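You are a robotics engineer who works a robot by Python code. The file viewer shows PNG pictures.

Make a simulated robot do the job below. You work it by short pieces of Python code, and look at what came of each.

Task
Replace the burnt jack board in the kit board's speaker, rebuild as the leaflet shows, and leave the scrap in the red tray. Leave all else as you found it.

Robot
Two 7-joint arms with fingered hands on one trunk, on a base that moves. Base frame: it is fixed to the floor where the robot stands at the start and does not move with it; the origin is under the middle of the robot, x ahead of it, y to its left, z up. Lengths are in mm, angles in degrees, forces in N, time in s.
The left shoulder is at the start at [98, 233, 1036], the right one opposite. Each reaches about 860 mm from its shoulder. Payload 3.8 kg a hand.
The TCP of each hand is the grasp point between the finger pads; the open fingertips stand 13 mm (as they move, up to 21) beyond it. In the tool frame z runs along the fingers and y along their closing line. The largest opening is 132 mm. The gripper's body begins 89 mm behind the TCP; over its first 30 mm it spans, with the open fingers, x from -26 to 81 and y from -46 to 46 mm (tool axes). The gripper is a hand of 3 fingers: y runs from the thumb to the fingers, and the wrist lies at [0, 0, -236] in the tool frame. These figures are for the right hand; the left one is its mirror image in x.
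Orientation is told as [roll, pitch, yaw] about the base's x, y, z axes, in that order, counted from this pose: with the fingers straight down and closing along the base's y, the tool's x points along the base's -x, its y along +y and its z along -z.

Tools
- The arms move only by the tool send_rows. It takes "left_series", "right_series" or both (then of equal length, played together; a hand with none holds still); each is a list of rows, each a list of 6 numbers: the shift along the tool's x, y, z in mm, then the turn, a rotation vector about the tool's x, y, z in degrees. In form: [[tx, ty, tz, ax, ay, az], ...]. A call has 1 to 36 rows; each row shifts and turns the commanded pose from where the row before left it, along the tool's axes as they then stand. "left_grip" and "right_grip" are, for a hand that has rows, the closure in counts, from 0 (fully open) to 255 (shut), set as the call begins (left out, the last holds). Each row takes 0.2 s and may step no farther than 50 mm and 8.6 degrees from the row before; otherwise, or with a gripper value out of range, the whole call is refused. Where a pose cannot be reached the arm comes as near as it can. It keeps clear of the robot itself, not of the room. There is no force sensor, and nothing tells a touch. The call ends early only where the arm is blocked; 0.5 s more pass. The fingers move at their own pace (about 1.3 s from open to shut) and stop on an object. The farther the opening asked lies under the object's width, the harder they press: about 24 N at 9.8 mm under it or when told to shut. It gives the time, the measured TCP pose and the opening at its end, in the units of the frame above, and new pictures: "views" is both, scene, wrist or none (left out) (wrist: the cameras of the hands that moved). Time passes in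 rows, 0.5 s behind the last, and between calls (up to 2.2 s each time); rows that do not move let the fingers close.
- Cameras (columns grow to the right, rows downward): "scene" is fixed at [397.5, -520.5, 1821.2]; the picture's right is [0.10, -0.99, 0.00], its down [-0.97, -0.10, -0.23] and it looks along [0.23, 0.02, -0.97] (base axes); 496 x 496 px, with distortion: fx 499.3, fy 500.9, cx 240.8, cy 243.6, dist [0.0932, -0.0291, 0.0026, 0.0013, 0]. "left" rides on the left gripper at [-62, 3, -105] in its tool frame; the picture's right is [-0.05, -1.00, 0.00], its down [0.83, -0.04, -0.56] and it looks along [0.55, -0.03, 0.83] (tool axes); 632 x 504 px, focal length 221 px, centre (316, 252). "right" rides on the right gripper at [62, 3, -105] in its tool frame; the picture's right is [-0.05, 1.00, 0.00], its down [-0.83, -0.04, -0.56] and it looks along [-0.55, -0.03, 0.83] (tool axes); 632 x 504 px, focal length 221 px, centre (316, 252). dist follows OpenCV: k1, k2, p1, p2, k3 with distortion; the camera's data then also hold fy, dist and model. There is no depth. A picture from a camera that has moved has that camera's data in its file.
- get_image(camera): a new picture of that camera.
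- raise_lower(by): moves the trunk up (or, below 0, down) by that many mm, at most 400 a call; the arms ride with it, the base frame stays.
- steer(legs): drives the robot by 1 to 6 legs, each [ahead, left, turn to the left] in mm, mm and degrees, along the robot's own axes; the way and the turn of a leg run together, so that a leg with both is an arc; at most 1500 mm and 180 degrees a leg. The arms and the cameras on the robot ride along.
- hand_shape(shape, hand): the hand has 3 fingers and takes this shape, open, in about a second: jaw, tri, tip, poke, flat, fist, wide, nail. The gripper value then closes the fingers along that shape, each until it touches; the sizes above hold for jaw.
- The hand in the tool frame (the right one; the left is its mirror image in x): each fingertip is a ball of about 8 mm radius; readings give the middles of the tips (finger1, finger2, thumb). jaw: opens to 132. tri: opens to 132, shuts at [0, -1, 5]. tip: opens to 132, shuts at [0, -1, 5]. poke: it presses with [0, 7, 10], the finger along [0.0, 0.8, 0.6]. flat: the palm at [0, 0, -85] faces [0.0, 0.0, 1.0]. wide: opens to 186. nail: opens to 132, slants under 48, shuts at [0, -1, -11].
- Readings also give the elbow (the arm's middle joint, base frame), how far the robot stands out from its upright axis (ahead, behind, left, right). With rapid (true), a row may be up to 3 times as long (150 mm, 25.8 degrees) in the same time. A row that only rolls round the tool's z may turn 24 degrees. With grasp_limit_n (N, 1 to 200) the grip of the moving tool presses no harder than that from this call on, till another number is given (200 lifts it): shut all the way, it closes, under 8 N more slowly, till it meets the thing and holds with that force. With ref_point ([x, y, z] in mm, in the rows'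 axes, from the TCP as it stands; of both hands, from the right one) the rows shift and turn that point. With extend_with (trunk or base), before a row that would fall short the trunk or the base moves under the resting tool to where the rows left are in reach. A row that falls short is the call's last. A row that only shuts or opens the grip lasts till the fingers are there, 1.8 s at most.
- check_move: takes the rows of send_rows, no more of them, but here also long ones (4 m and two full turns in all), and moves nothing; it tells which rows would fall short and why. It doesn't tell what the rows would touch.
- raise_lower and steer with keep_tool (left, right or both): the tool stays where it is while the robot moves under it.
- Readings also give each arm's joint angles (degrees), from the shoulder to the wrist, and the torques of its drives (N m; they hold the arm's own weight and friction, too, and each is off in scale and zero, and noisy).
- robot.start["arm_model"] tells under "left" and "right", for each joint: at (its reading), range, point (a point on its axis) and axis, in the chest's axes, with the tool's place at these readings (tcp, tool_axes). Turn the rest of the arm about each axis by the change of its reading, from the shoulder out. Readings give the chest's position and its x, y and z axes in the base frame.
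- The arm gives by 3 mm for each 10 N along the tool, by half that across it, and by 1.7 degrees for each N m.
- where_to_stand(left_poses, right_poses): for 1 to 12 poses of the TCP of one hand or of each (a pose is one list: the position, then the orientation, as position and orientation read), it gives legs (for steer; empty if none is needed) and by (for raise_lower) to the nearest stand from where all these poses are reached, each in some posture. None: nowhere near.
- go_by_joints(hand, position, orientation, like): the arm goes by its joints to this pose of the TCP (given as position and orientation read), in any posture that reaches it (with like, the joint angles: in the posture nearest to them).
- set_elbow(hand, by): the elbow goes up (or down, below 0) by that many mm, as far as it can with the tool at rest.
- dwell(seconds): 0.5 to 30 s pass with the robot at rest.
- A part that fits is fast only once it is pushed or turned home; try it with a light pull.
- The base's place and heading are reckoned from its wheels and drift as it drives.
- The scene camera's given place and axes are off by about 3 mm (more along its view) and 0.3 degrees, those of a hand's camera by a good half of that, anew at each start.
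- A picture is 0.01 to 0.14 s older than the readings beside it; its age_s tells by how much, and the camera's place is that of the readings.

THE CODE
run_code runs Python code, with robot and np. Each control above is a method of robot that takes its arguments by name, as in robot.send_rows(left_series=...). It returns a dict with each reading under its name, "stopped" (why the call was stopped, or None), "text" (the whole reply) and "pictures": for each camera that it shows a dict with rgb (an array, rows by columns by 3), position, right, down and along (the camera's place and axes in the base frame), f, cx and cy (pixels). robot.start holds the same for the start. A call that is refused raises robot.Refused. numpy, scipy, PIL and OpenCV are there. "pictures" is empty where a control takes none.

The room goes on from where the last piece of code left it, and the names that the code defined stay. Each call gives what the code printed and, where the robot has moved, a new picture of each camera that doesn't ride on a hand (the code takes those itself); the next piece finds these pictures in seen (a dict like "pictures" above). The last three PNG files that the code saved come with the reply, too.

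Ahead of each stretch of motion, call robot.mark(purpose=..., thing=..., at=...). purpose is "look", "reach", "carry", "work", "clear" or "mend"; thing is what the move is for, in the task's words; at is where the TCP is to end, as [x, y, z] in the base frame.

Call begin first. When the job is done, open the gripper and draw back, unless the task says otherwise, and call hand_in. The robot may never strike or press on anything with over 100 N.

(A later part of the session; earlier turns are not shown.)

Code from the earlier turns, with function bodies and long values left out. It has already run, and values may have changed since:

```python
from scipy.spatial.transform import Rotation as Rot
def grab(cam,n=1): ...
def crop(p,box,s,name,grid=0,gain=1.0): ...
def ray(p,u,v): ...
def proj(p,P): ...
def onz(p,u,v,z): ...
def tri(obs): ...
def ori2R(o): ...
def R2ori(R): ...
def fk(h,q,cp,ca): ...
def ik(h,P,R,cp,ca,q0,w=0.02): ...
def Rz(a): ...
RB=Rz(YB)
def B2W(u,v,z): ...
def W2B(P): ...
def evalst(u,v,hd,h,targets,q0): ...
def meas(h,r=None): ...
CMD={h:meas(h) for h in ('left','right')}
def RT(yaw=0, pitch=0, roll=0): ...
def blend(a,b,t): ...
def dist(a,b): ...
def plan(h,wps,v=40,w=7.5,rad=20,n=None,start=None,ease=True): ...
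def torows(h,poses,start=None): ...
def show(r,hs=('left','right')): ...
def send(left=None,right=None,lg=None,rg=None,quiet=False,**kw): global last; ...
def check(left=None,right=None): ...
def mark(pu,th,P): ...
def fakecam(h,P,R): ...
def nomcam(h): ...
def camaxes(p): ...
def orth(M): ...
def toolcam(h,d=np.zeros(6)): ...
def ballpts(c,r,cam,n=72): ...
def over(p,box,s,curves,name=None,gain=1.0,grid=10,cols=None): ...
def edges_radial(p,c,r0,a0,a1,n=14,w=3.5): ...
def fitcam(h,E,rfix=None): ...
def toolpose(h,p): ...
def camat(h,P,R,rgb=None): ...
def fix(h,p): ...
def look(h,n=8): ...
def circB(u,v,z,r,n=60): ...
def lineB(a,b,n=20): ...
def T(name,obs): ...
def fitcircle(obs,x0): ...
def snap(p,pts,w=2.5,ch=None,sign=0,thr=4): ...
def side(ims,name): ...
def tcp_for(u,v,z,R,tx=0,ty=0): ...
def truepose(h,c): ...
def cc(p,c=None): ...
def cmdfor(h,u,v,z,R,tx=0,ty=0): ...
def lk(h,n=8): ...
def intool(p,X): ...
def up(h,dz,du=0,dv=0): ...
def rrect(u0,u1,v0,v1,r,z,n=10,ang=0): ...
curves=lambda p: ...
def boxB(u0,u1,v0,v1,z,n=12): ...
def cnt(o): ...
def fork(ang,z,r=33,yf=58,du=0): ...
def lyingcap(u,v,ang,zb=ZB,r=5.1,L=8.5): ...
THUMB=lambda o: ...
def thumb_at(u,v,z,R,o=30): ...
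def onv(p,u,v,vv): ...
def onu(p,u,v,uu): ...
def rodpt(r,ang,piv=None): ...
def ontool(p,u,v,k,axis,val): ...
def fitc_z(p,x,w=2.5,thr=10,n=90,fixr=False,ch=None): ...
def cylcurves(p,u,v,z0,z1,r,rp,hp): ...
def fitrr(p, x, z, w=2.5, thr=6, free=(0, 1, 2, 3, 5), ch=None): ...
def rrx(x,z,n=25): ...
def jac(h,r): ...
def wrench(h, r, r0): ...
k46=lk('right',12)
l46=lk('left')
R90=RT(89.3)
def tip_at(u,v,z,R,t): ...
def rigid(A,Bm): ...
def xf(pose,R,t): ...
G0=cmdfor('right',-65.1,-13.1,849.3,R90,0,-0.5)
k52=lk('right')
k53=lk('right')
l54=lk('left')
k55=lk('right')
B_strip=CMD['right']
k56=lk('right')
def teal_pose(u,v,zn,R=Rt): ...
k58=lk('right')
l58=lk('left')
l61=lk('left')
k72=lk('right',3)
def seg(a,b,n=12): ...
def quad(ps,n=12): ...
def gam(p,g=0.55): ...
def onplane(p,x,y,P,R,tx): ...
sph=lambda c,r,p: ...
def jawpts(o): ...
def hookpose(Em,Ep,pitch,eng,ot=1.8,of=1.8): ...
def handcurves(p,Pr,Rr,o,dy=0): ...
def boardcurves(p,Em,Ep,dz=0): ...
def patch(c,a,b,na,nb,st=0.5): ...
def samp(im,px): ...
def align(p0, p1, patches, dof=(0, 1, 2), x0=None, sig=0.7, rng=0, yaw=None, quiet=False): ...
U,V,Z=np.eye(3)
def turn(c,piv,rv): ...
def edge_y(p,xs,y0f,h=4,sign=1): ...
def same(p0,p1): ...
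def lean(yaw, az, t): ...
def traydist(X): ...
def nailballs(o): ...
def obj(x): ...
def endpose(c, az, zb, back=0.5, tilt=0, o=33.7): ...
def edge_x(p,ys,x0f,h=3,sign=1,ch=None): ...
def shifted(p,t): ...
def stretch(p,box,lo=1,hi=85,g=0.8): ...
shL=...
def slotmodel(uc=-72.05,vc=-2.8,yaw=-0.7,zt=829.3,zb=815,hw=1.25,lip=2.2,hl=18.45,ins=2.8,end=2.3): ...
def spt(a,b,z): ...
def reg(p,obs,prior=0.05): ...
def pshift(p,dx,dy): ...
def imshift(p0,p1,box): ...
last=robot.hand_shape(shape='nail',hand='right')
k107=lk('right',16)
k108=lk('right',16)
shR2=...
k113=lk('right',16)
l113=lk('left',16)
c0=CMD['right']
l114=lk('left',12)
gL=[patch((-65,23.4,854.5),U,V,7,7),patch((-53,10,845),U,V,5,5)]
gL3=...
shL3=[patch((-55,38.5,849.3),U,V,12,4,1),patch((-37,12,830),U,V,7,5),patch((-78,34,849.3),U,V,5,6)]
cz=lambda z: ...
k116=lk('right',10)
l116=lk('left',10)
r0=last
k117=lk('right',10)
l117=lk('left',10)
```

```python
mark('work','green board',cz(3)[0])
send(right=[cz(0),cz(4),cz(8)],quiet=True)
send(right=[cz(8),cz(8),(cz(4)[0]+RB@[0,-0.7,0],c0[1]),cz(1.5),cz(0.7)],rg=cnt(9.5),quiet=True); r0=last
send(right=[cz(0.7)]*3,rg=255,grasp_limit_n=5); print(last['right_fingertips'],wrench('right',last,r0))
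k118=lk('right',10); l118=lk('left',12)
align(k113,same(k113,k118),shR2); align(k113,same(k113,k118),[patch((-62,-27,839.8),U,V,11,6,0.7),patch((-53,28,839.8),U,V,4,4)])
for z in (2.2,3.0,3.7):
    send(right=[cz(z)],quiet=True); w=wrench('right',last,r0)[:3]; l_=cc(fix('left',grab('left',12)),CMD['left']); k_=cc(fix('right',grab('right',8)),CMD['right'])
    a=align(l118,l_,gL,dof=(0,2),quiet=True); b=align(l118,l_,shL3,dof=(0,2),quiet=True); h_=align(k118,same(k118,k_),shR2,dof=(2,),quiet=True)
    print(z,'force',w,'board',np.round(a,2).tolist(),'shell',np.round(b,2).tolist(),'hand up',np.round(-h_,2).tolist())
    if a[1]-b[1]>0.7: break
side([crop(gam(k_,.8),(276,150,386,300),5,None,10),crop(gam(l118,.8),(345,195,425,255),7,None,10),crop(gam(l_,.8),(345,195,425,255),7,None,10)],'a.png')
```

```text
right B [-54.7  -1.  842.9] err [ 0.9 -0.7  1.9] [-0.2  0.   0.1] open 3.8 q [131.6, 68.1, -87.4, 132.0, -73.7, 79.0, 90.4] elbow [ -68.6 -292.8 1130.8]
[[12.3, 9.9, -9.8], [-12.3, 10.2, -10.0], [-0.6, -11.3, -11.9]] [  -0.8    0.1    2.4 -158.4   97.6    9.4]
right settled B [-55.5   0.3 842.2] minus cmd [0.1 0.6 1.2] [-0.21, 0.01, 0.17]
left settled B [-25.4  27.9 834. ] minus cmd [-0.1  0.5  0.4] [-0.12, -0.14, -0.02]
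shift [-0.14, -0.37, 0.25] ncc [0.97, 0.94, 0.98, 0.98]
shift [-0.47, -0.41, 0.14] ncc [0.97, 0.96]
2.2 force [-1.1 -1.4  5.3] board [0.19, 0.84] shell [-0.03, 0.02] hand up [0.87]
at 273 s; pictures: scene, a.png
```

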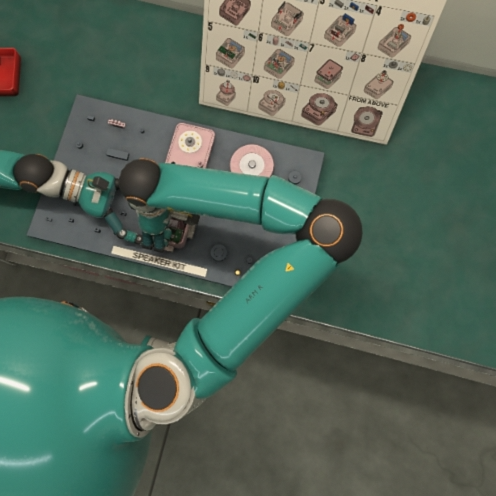

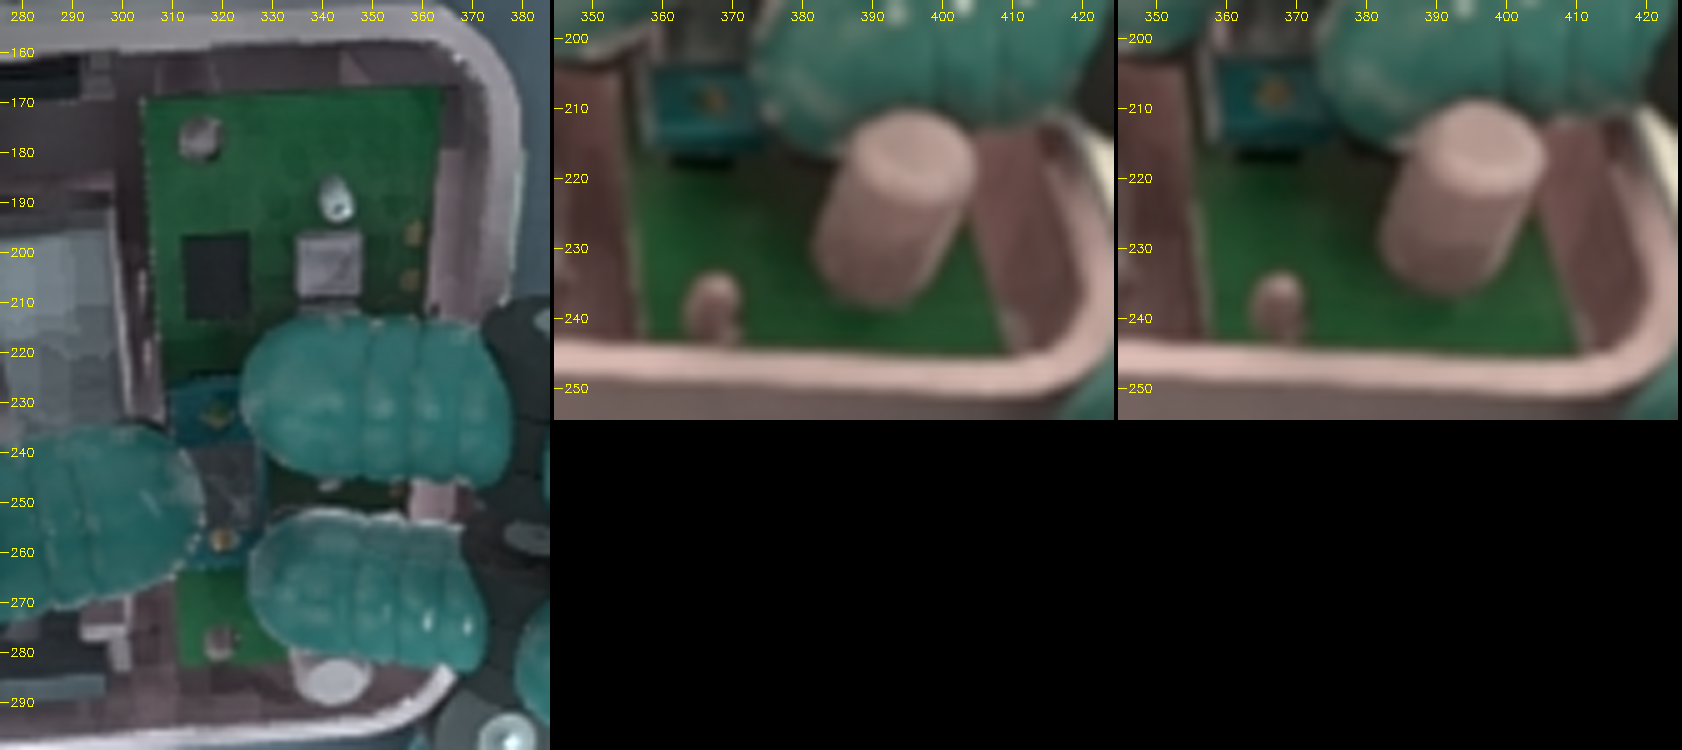

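```python
mark('clear','green board',cz(30)[0])
send(right=[cz(1.0),cz(0.3)],quiet=True)
send(right=[cz(0.3),cz(1.0),(cz(6)[0]+RB@[0,-0.7,0],c0[1]),(cz(16)[0]+RB@[0,-1,0],c0[1]),(cz(28)[0]+RB@[0,-1,0],c0[1])],rg=cnt(9.5))
k119=lk('right',16); l119=lk('left',16)
a=align(l46,same(l46,l119),gL3,dof=(0,2)); b=align(l46,same(l46,l119),shL3,dof=(0,2)); print(a-b)
ims=[crop(gam(p,.8),(266,170,376,310),4,None,10) for p in (k52,k53,k55,k56)]
side(ims,'a.png')
side([crop(gam(k119,.8),(266,130,386,280),6,None,10),crop(gam(l119,.8),(330,150,430,255),8,None,10)],'b.png')
for nm in ('k51','k52','k53','k54','k55','k56','k57'): print(nm,W2B(globals()[nm]['cmd'][0]))
print(W2B(G0[0]),W2B(B_strip[0]),np.degrees(Rot.from_matrix(B_strip[1]@R90.T).as_rotvec()),np.degrees(Rot.from_matrix(G0[1]@R90.T).as_rotvec()))
```

```text
right B [-55.2  -1.  868.5] err [0.4 0.2 0.2] [-0.3  0.2  0.1] open 9.1 q [134.0, 69.2, -84.9, 130.9, -69.3, 81.9, 89.0] elbow [ -71.5 -297.6 1138.6]
right settled B [-55.4  -1.1 868.9] minus cmd [0.1 0.2 0.6] [-0.2, 0.12, 0.35]
left settled B [-25.4  27.9 834. ] minus cmd [-0.1  0.5  0.4] [-0.13, -0.13, -0.04]
shift [-1.07, -0.08] ncc [0.99, 0.96, 0.94, 0.91]
shift [-0.66, 0.08] ncc [0.99, 0.92, 0.99]
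[-0.4 -0.2]
k51 [-65.  -13.4 872.4]
k52 [-66.9 -14.8 851.6]
k53 [-65.4 -13.3 858.2]
k54 [151. 180. 862.]
k55 [148.4 167.9 827.4]
k56 [148.4 167.9 826.7]
k57 [113.4 127.9 881.7]
[-65.4 -13.3 849.7] [148.4 167.9 826.7] [0. 0. 0.] [0. 0. 0.]
at 276 s; pictures: scene, a.png, b.png
```

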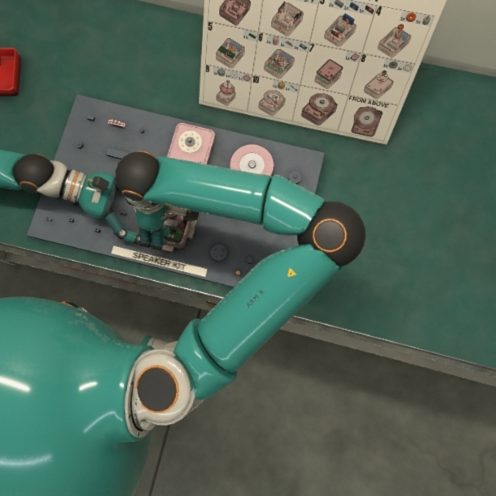

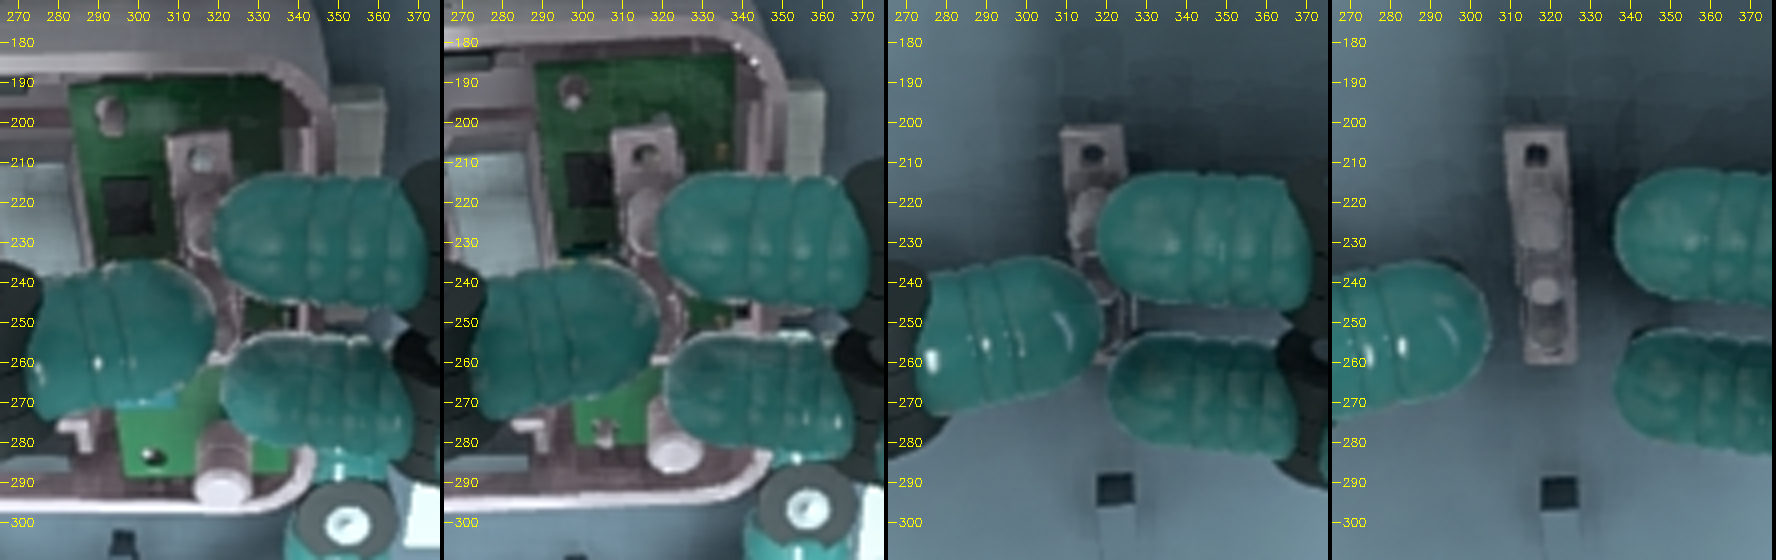

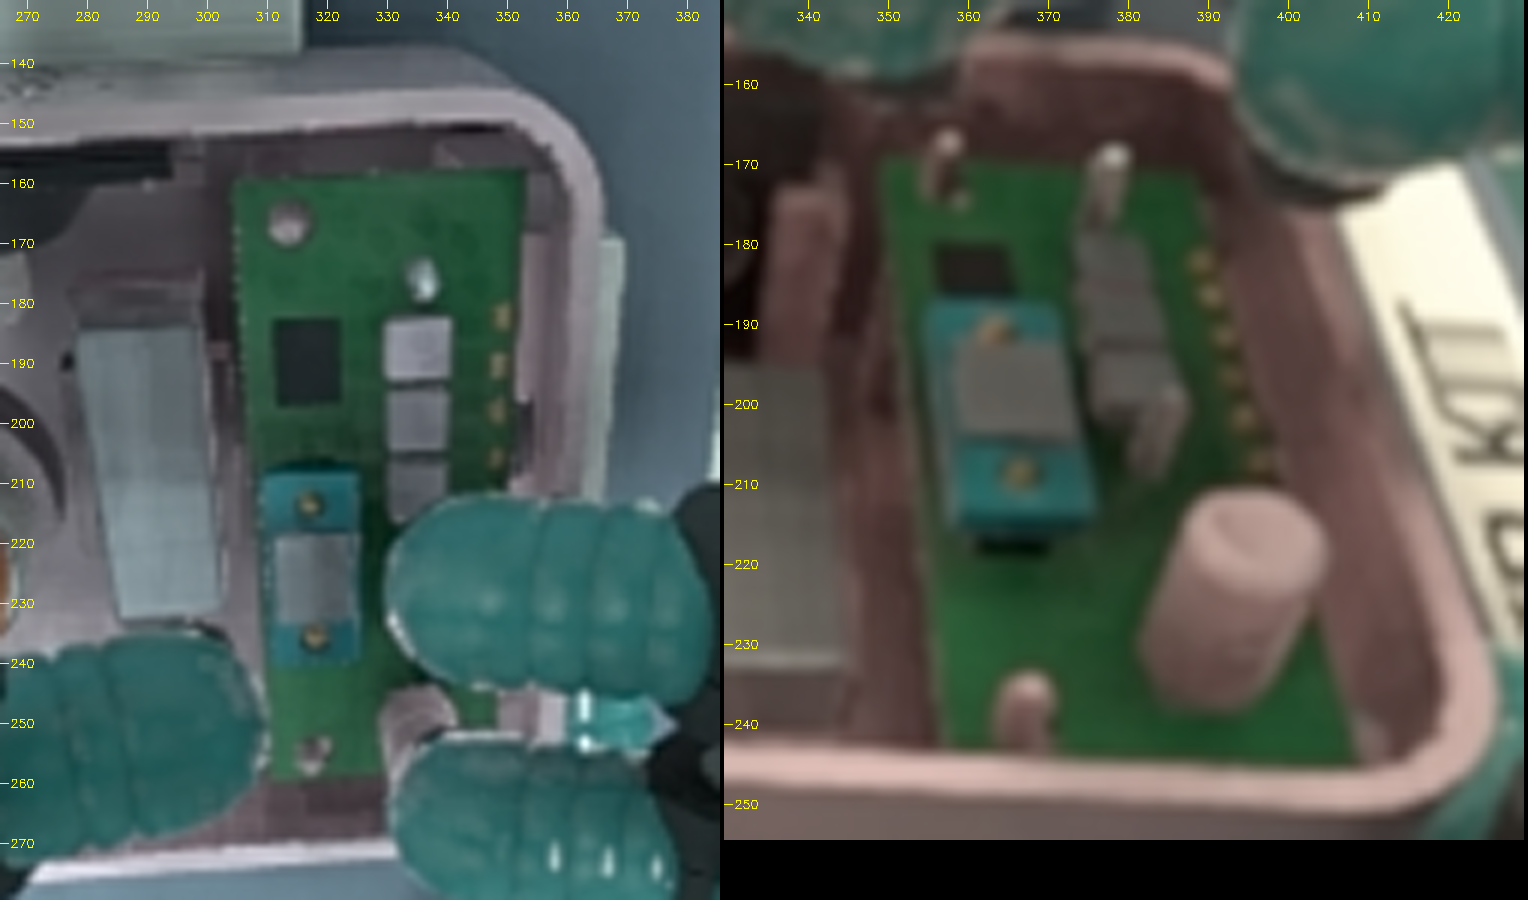

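```python
hov=(B_strip[0]+[0,0,12],R90)
mark('reach','button strip',hov[0])
pl=plan('right',[(B2W(-45,-1,895),blend(CMD['right'],hov,0.3)[1]),(B2W(95,10,897),R90),(B2W(147,160,870),R90),hov],v=40,rad=45)
send(right=pl,rg=cnt(16),grasp_limit_n=20)
k120=lk('right',16)
st=[patch((149,155,823),U,V,6,7),patch((149,170,827),U,V,6,14)]
fx2=[patch((147,133,812.7),U,V,6,6),patch((148,227,818),U,V,7,10),patch((85,232,820),U,V,10,10,1)]
align(k56,k120,st,dof=(0,1),rng=1); align(k56,k120,fx2[1:],rng=1)
side([crop(gam(p,.8),(286,170,356,300),7,None,10) for p in (k56,k120)],'a.png')
```

```text
right B [149.6 167.8 838. ] err [ 1.2 -0.1 -0.7] [-0.3  0.   0.2] open 13.4 q [130.4, 28.5, -87.4, 65.1, -75.8, 85.5, 64.7] elbow [  -4.8  -87.9 1093.8]
right settled B [150.1 168.4 837.9] minus cmd [ 1.7  0.4 -0.8] [-0.25, -0.03, 0.23]
shift [-1.78, 1.2] ncc [0.95, 0.91]
shift [-1.29, 18.42, -18.49] ncc [0.98, 0.85]
at 278 s; pictures: scene, a.png
```

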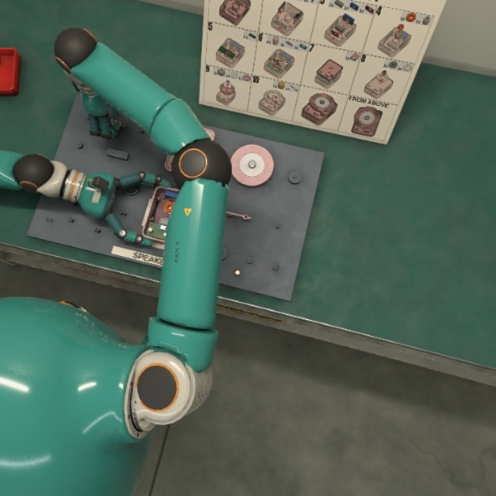

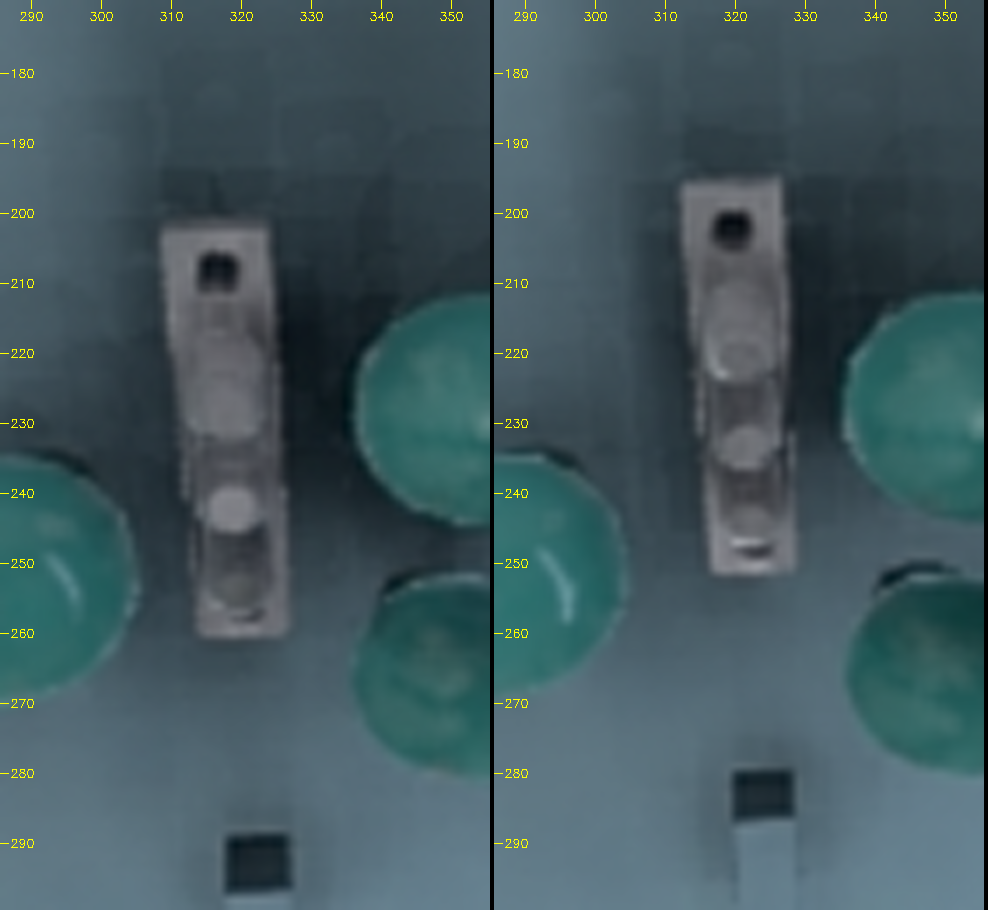

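```python
g=(B_strip[0]+RB@[-1.7,0.7,0.8],R90)
mark('reach','button strip',g[0])
send(right=plan('right',[(g[0]+[0,0,5],R90),g],v=5,rad=2))
k121=lk('right',16)
st2=[patch((149,154,822.5),U,V,6,5),patch((149,168,831),U,V,5,12),patch((149,184,822.5),U,V,6,4),patch((148,222,817),U,V,6,6)]
align(k56,same(k56,k121),st2,rng=1)
# where the buttons are in the tool frame
Pr,Rr=truepose('right',CMD['right'])
side([crop(gam(p,.8),(286,190,356,300),8,None,10) for p in (k55,k56,k121)],'a.png')
```

```text
right B [146.9 169.  826.5] err [ 0.2  0.4 -1. ] [-0.3  0.   0.3] open 13.4 q [129.6, 28.5, -87.8, 66.3, -76.4, 84.4, 65.5] elbow [  -5.2  -88.9 1085. ]
right settled B [146.6 169.  828.6] minus cmd [-0.2  0.3  1.1] [-0.1, 0.0, 0.31]
shift [1.1, 0.14, -0.64] ncc [0.98, 0.93, 0.87, 0.99]
at 279 s; pictures: scene, a.png
```

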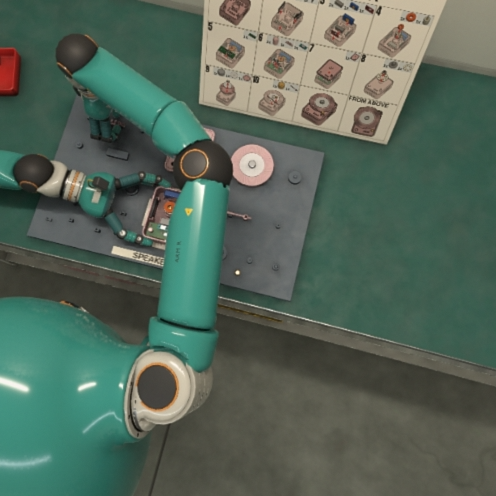

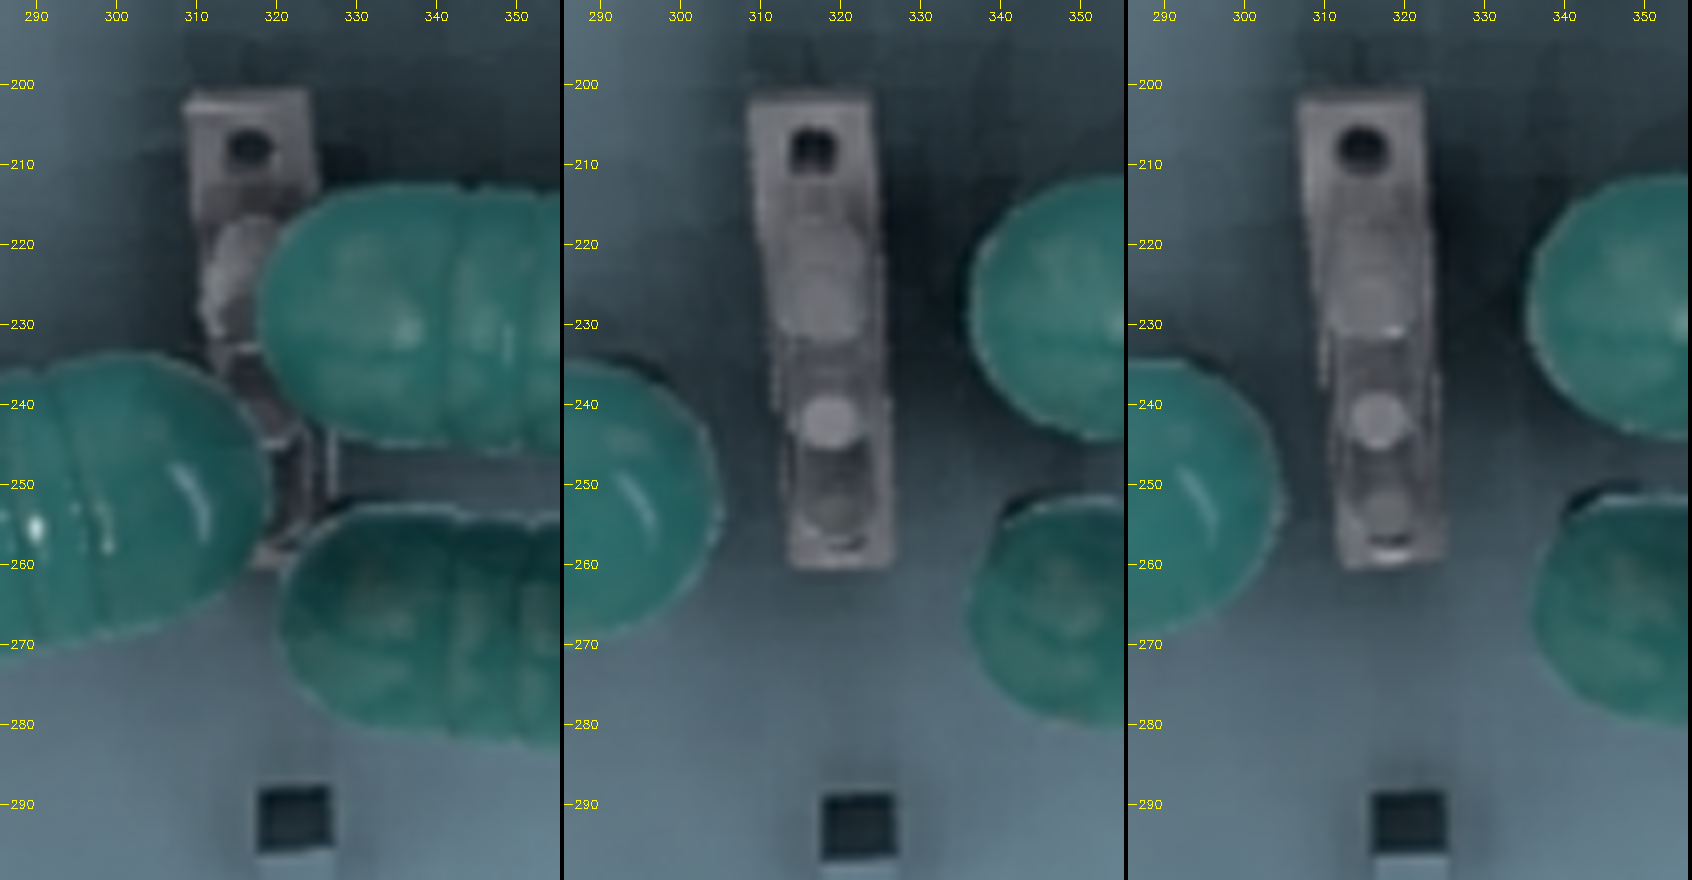

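```python
g=up('right',-0.4,1.1,0.1)
mark('reach','button strip',g[0])
send(right=[g,g],quiet=True)
k122=lk('right',8); x=align(k56,same(k56,k122),st2)
if abs(x[0])>0.55:
    g=up('right',0,x[0],0); send(right=[g,g],quiet=True)
send(right=[g]*4,rg=255,grasp_limit_n=7.5); print(last['right_fingertips'])
k123=lk('right',8)
mark('carry','button strip',up('right',10)[0])
send(right=plan('right',[up('right',10)],v=5)); print(last['right_fingertips'])
k124=lk('right',12)
side([crop(gam(p,.8),(286,190,356,300),8,None,10) for p in (k55,k123,k124)],'a.png')
```

```text
right settled B [148.2 170.2 828.1] minus cmd [0.4 1.5 1. ] [-0.1, 0.05, 0.21]
shift [0.05, 0.02, -1.11] ncc [0.99, 0.95, 0.92, 1.0]
right B [149.3 167.4 826.2] err [ 1.5 -1.4 -0.9] [-0.3  0.   0.2] open 0.0 q [129.5, 28.5, -87.8, 66.0, -76.4, 84.4, 65.3] elbow [  -4.9  -85.3 1083.4]
[[11.9, 7.1, -10.5], [-12.1, 7.2, -10.9], [-0.3, -9.3, -11.8]]
right settled B [147.9 169.  826.5] minus cmd [ 0.1  0.2 -0.6] [-0.13, -0.04, 0.26]
right B [147.3 168.9 836.8] err [-0.5  0.2 -0.3] [-0.3  0.   0.2] open 0.0 q [130.3, 28.5, -87.4, 65.7, -75.9, 85.3, 65.2] elbow [  -7.8  -88.  1088.5]
[[11.9, 7.1, -10.5], [-12.1, 7.2, -10.9], [-0.3, -9.3, -11.8]]
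right settled B [147.7 169.1 837.3] minus cmd [-0.2  0.4  0.2] [-0.05, -0.04, 0.3]
at 282 s; pictures: scene, a.png
```

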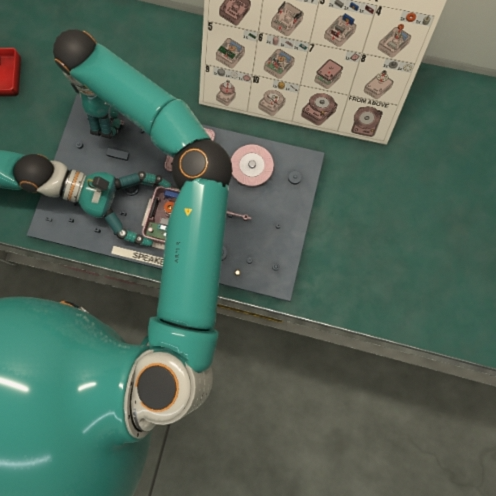

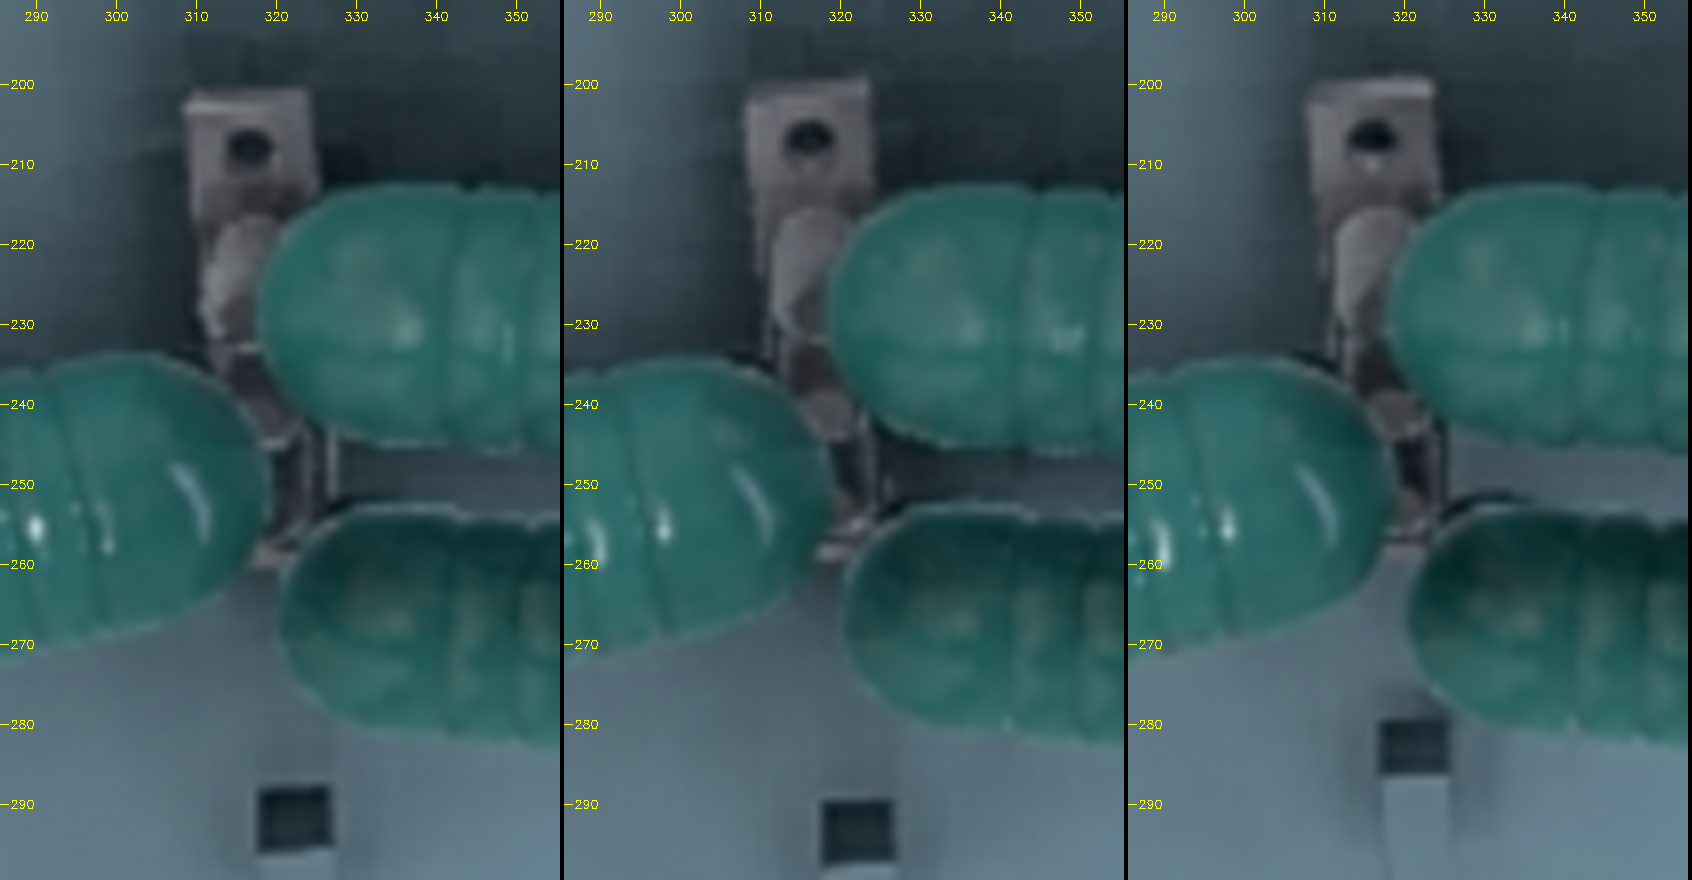

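```python
g=(G0[0]+RB@[-1.2,0,7.5],R90)
pl=plan('right',[(B2W(146,150,880),R90),(B2W(100,0,897),R90),(B2W(-62,-13,888),R90),(g[0]+[0,0,10],R90),g],v=28,rad=40)
mark('carry','button strip',g[0])
send(right=pl); print(last['right_fingertips'])
k125=lk('right',20); l125=lk('left',20)
side([crop(gam(k125,.8),(286,180,356,290),9,None,5),crop(gam(l125,.8),(355,155,415,225),13,None,5)],'a.png')
```

```text
right B [-65.5 -14.2 856.1] err [ 1.1 -0.9 -1.1] [-0.3  0.   0.2] open 0.0 q [133.0, 71.8, -85.5, 137.0, -74.2, 80.0, 93.3] elbow [ -79.6 -308.2 1137.2]
[[11.9, 7.1, -10.5], [-12.1, 7.2, -10.9], [0.0, -9.0, -11.3]]
right settled B [-66.  -13.9 858.3] minus cmd [ 0.6 -0.6  1.1] [-0.16, -0.04, 0.26]
left settled B [-25.5  27.8 833.9] minus cmd [-0.2  0.3  0.4] [-0.14, -0.12, -0.02]
at 286 s; pictures: scene, a.png
```

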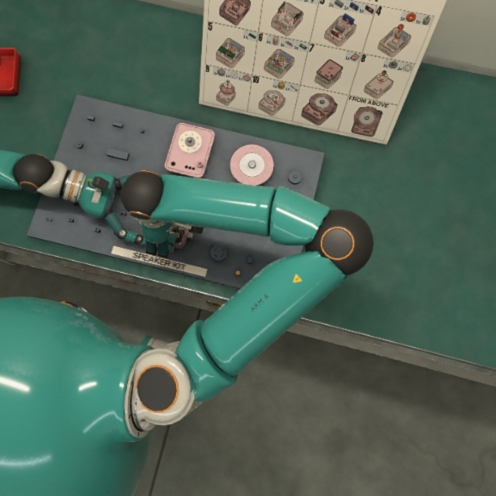

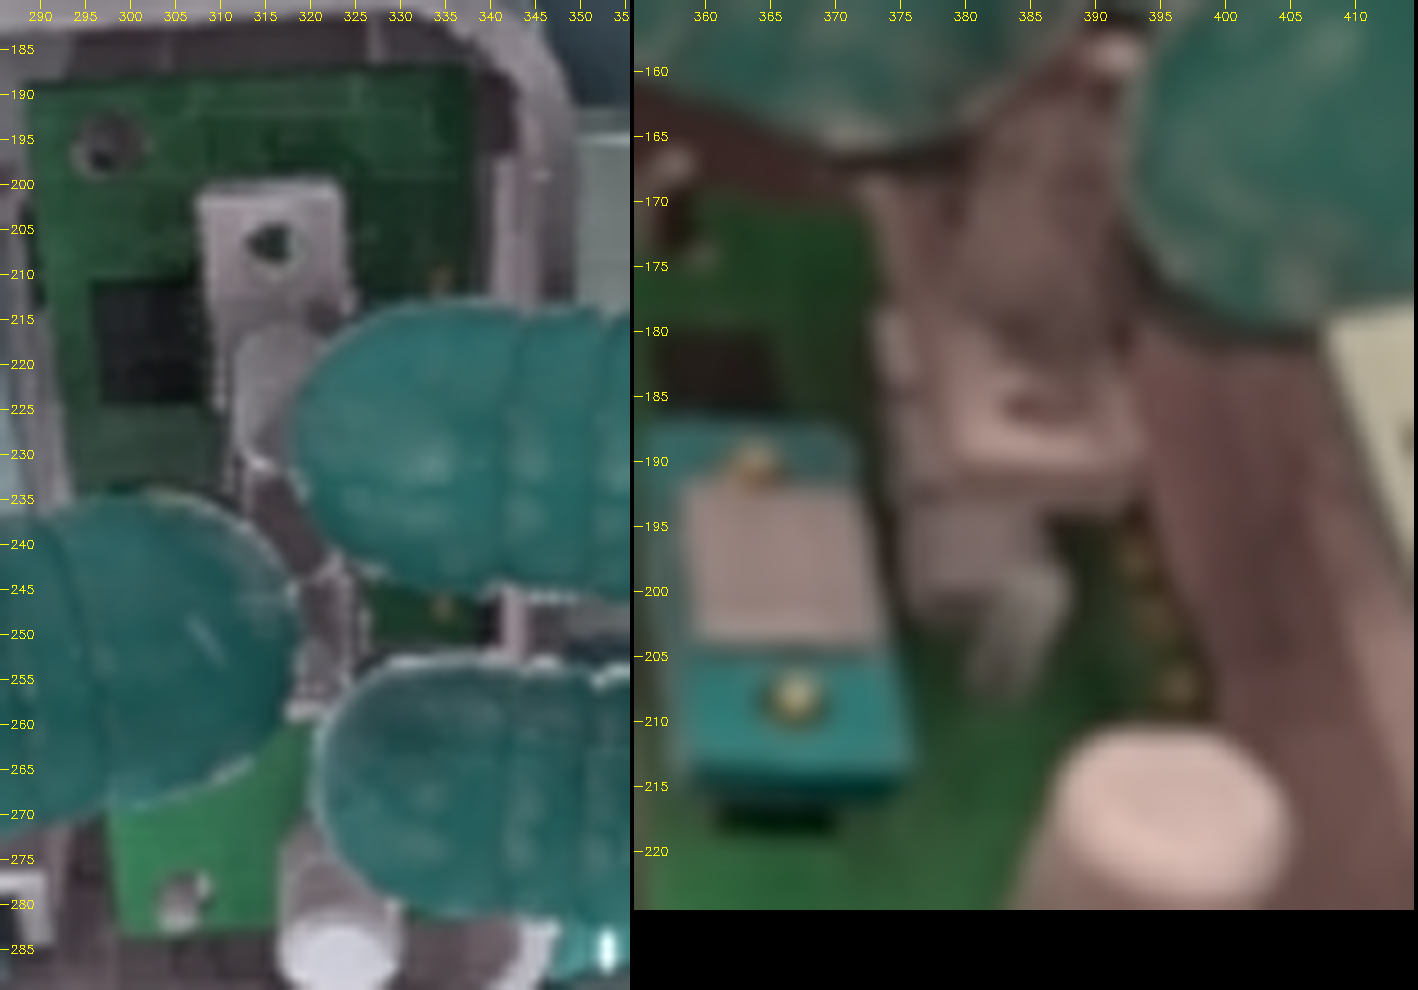

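```python
gp_=[patch((-54,-31,839.8),U,V,9,9,0.7),patch((-54,-18,840.5),U,V,6,6),patch((-52,29,839.8),U,V,7,6),patch((-72,-34,839.8),U,V,6,6)]
t=align(k119,k125,gp_,rng=1); k125s=shifted(k125,t)
print(imshift(l119,l125,(352,184,378,222)),imshift(l119,l125,(380,208,410,242)))
Pm=T('pin -v top',[(k119,336.3,177.5),(l119,378.2,169.3)]); T('pin -v base',[(k119,335.3,174.5),(l119,376.5,177)])
T('teal pin +v',[(k119,318,235.7),(l119,366.5,208.3)]); T('dowel -v',[(k119,313.5,167.7),(l119,357.6,167.3)])
for z in (846,846.5,847): print('pin +v top',z,W2B(onz(l119,385,199.3,z)))
print('pin +v base',W2B(onz(l119,382.3,207.3,839.8)))
T('strip +v end',[(k125s,319,259.3),(l125,386.6,190.5)])
for z in (852,853,854):
    print(z,'hole -v',W2B(onz(k125s,315.6,206.8,z)),'end -v',W2B(onz(k125s,315.3,201.8,z)),'end +v',W2B(onz(k125s,318.8,259.3,z)),'hole +v (left)',W2B(onz(l125,386.3,186.3,z)))
crop(gam(k125,.7),(300,192,332,218),24,'a.png',5)
side([crop(gam(l46,.8),(360,160,400,215),13,None,5),crop(gam(k46,.8),(296,160,376,260),7,None,10)],'b.png')
```

```text
shift [-0.4, 0.2, 1.77] ncc [0.07, 0.64, 0.44, 0.64]
([0.09, -0.13], np.float64(0.92)) ([0.1, -0.09], np.float64(0.97))
pin -v top [-67.4 -28.3 847. ] [0.5, 0.5]
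pin -v base [-67.8 -28.4 841. ] [0.3, 0.3]
teal pin +v [-55.3   9.3 846.3] [0.4, 0.4]
dowel -v [-54.8 -33.8 844.1] [0.5, 0.5]
pin +v top 846 [-67.    0.5 846. ]
pin +v top 846.5 [-66.7   1.1 846.5]
pin +v top 847 [-66.4   1.7 847. ]
pin +v base [-67.2   0.5 839.8]
strip +v end [-65.3   2.2 853.6] [0.0, 0.0]
852 hole -v [-65.2 -30.8 852. ] end -v [-65.2 -33.6 852. ] end +v [-65.1   3.4 852. ] hole +v (left) [-66.6  -3.7 852. ]
853 hole -v [-65.3 -31.2 853. ] end -v [-65.3 -34.  853. ] end +v [-65.1   2.6 853. ] hole +v (left) [-66.1  -2.4 853. ]
854 hole -v [-65.3 -31.6 854. ] end -v [-65.3 -34.4 854. ] end +v [-65.2   1.9 854. ] hole +v (left) [-65.5  -1.  854. ]
at 286 s; pictures: a.png, b.png
```

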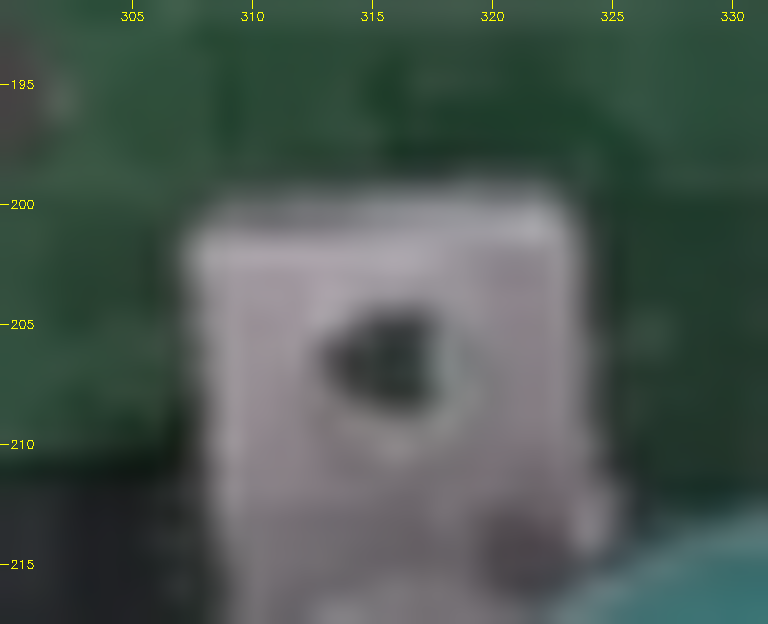

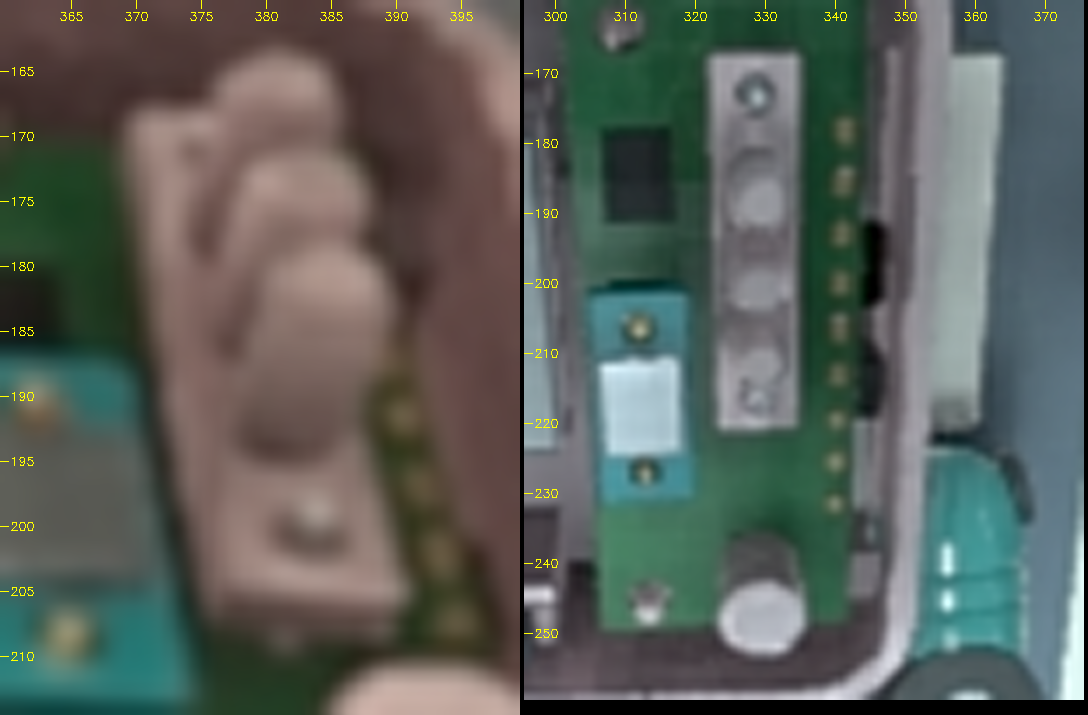

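```python
side([crop(gam(k119,.7),(300,152,360,202),12,None,5),crop(gam(k125,.6),(283,180,343,230),12,None,5)],'a.png')
side([crop(gam(k119,.7),(300,225,350,270),12,None,5),crop(gam(k125,.6),(288,250,338,295),12,None,5)],'b.png')
```

```text
at 286 s; pictures: a.png, b.png
```

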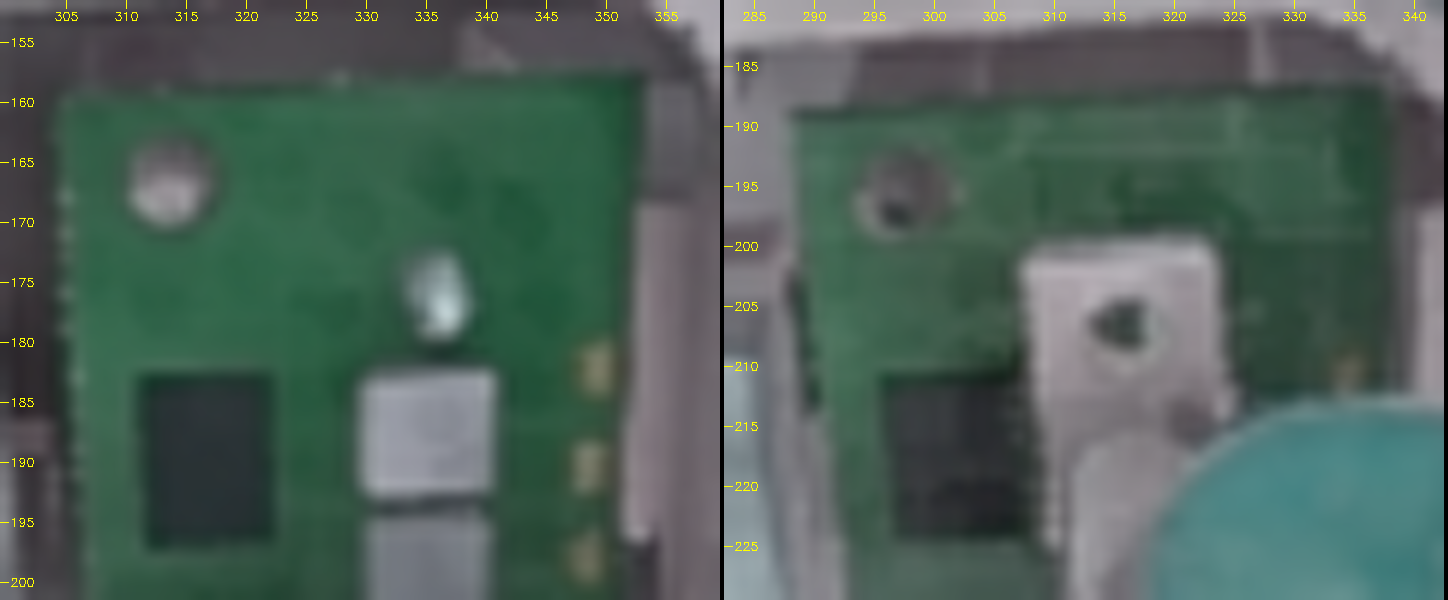

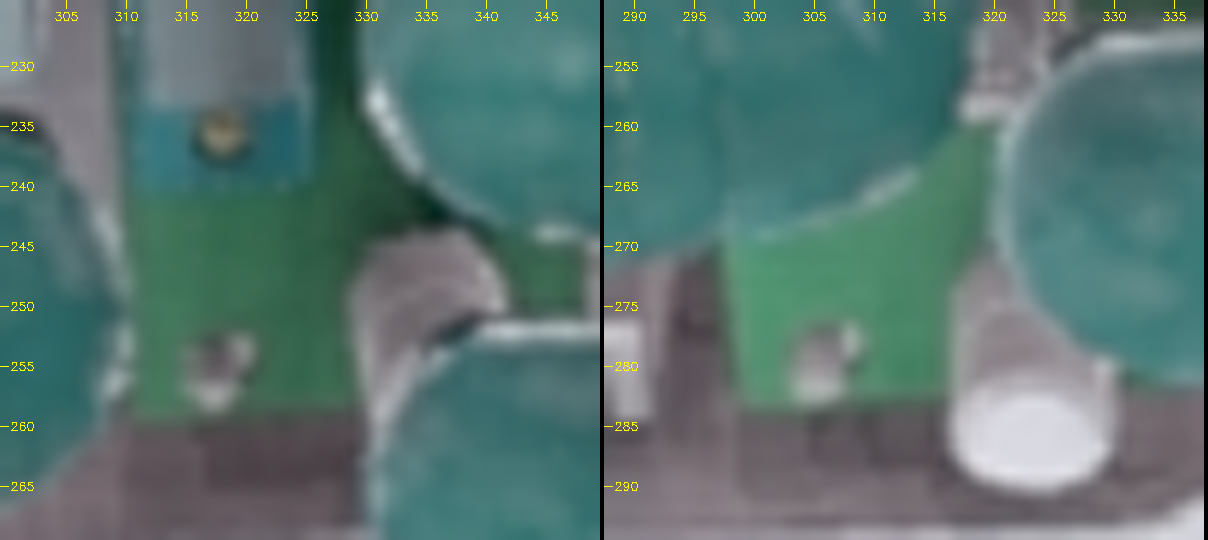

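```python
prs=[((304.4,159.7,839.8),(287.9,189.2)),((353,157.6,839.8),(338.2,186.8)),((311,182.8,841),(295.6,210.8)),((311.7,197.2,841),(296.7,224.7)),((310.6,259.4,839.8),(298.7,283.6)),((349.3,182.4,839.8),(334.4,210.7))]
obs=[(onz(k119,*a),b) for a,b in prs]
k125s,t,e_=reg(k125,obs,0.1); print(t,e_)
print('pin -v base',W2B(onz(k119,335.2,174.7,839.8)),'top',W2B(onz(k119,336.3,177.7,846.3)))
print('edge front', W2B(onz(k119,353,157.6,839.8)),'back',W2B(onz(k119,304.4,159.7,839.8)),W2B(onz(k119,310.6,259.4,839.8)))
e=T('strip +v end',[(k125s,318.8,259.3),(l125,386.6,190.5)])
for z in (852.5,853.5): print(z,'hole -v',W2B(onz(k125s,315.8,207.6,z)),'end +v',W2B(onz(k125s,318.8,259.3,z)),'hole +v (left)',W2B(onz(l125,386.3,186.3,z)))
print('seated +v end (left cam)',[W2B(onz(l125,384.8,204.6,z)) for z in (845,845.6)],'hole',W2B(onz(l125,384.7,200.6,845.3)))
```

```text
[0.1 0.4 1.3] 0.696371335113156
pin -v base [-68.2 -27.9 839.8] top [-68.  -27.9 846.3]
edge front [-78.5 -36.9 839.8] back [-50.4 -37.5 839.8] [-49.5  33.1 839.8]
strip +v end [-65.5   2.2 853.6] [0.2, 0.2]
852.5 hole -v [-65.8 -30.6 852.5] end +v [-65.6   3.1 852.5] hole +v (left) [-66.3  -3.1 852.5]
853.5 hole -v [-65.9 -31.  853.5] end +v [-65.6   2.4 853.5] hole +v (left) [-65.8  -1.7 853.5]
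seated +v end (left cam) [array([-66.5,   4. , 845. ]), array([-66.3,   4.7, 845.6])] hole [-66.9   0.8 845.3]
at 286 s; pictures: none, as the robot has not moved
```

```python
g=up('right',-4,-1.5,2.7)
mark('carry','button strip',g[0])
send(right=[up('right',-1,-1.0,1.8),up('right',-2.7,-1.5,2.7),g])
k126=lk('right',20); l126=lk('left',20)
side([crop(gam(k126,.7),(283,180,343,240),11,None,5),crop(gam(l126,.8),(360,165,405,220),12,None,5),crop(gam(l46,.8),(360,165,405,220),12,None,5)],'a.png')
```

```text
right B [-67.1 -11.4 853.2] err [ 1.  -0.8  0. ] [-0.3  0.   0.2] open 0.0 q [132.7, 71.1, -85.7, 137.1, -74.7, 79.7, 94.0] elbow [ -76.  -304.5 1138.5]
right settled B [-67.2 -11.5 852.3] minus cmd [ 0.9 -0.9 -0.9] [-0.19, 0.07, 0.28]
left settled B [-25.5  27.8 833.9] minus cmd [-0.2  0.3  0.4] [-0.14, -0.12, -0.02]
at 287 s; pictures: scene, a.png
```

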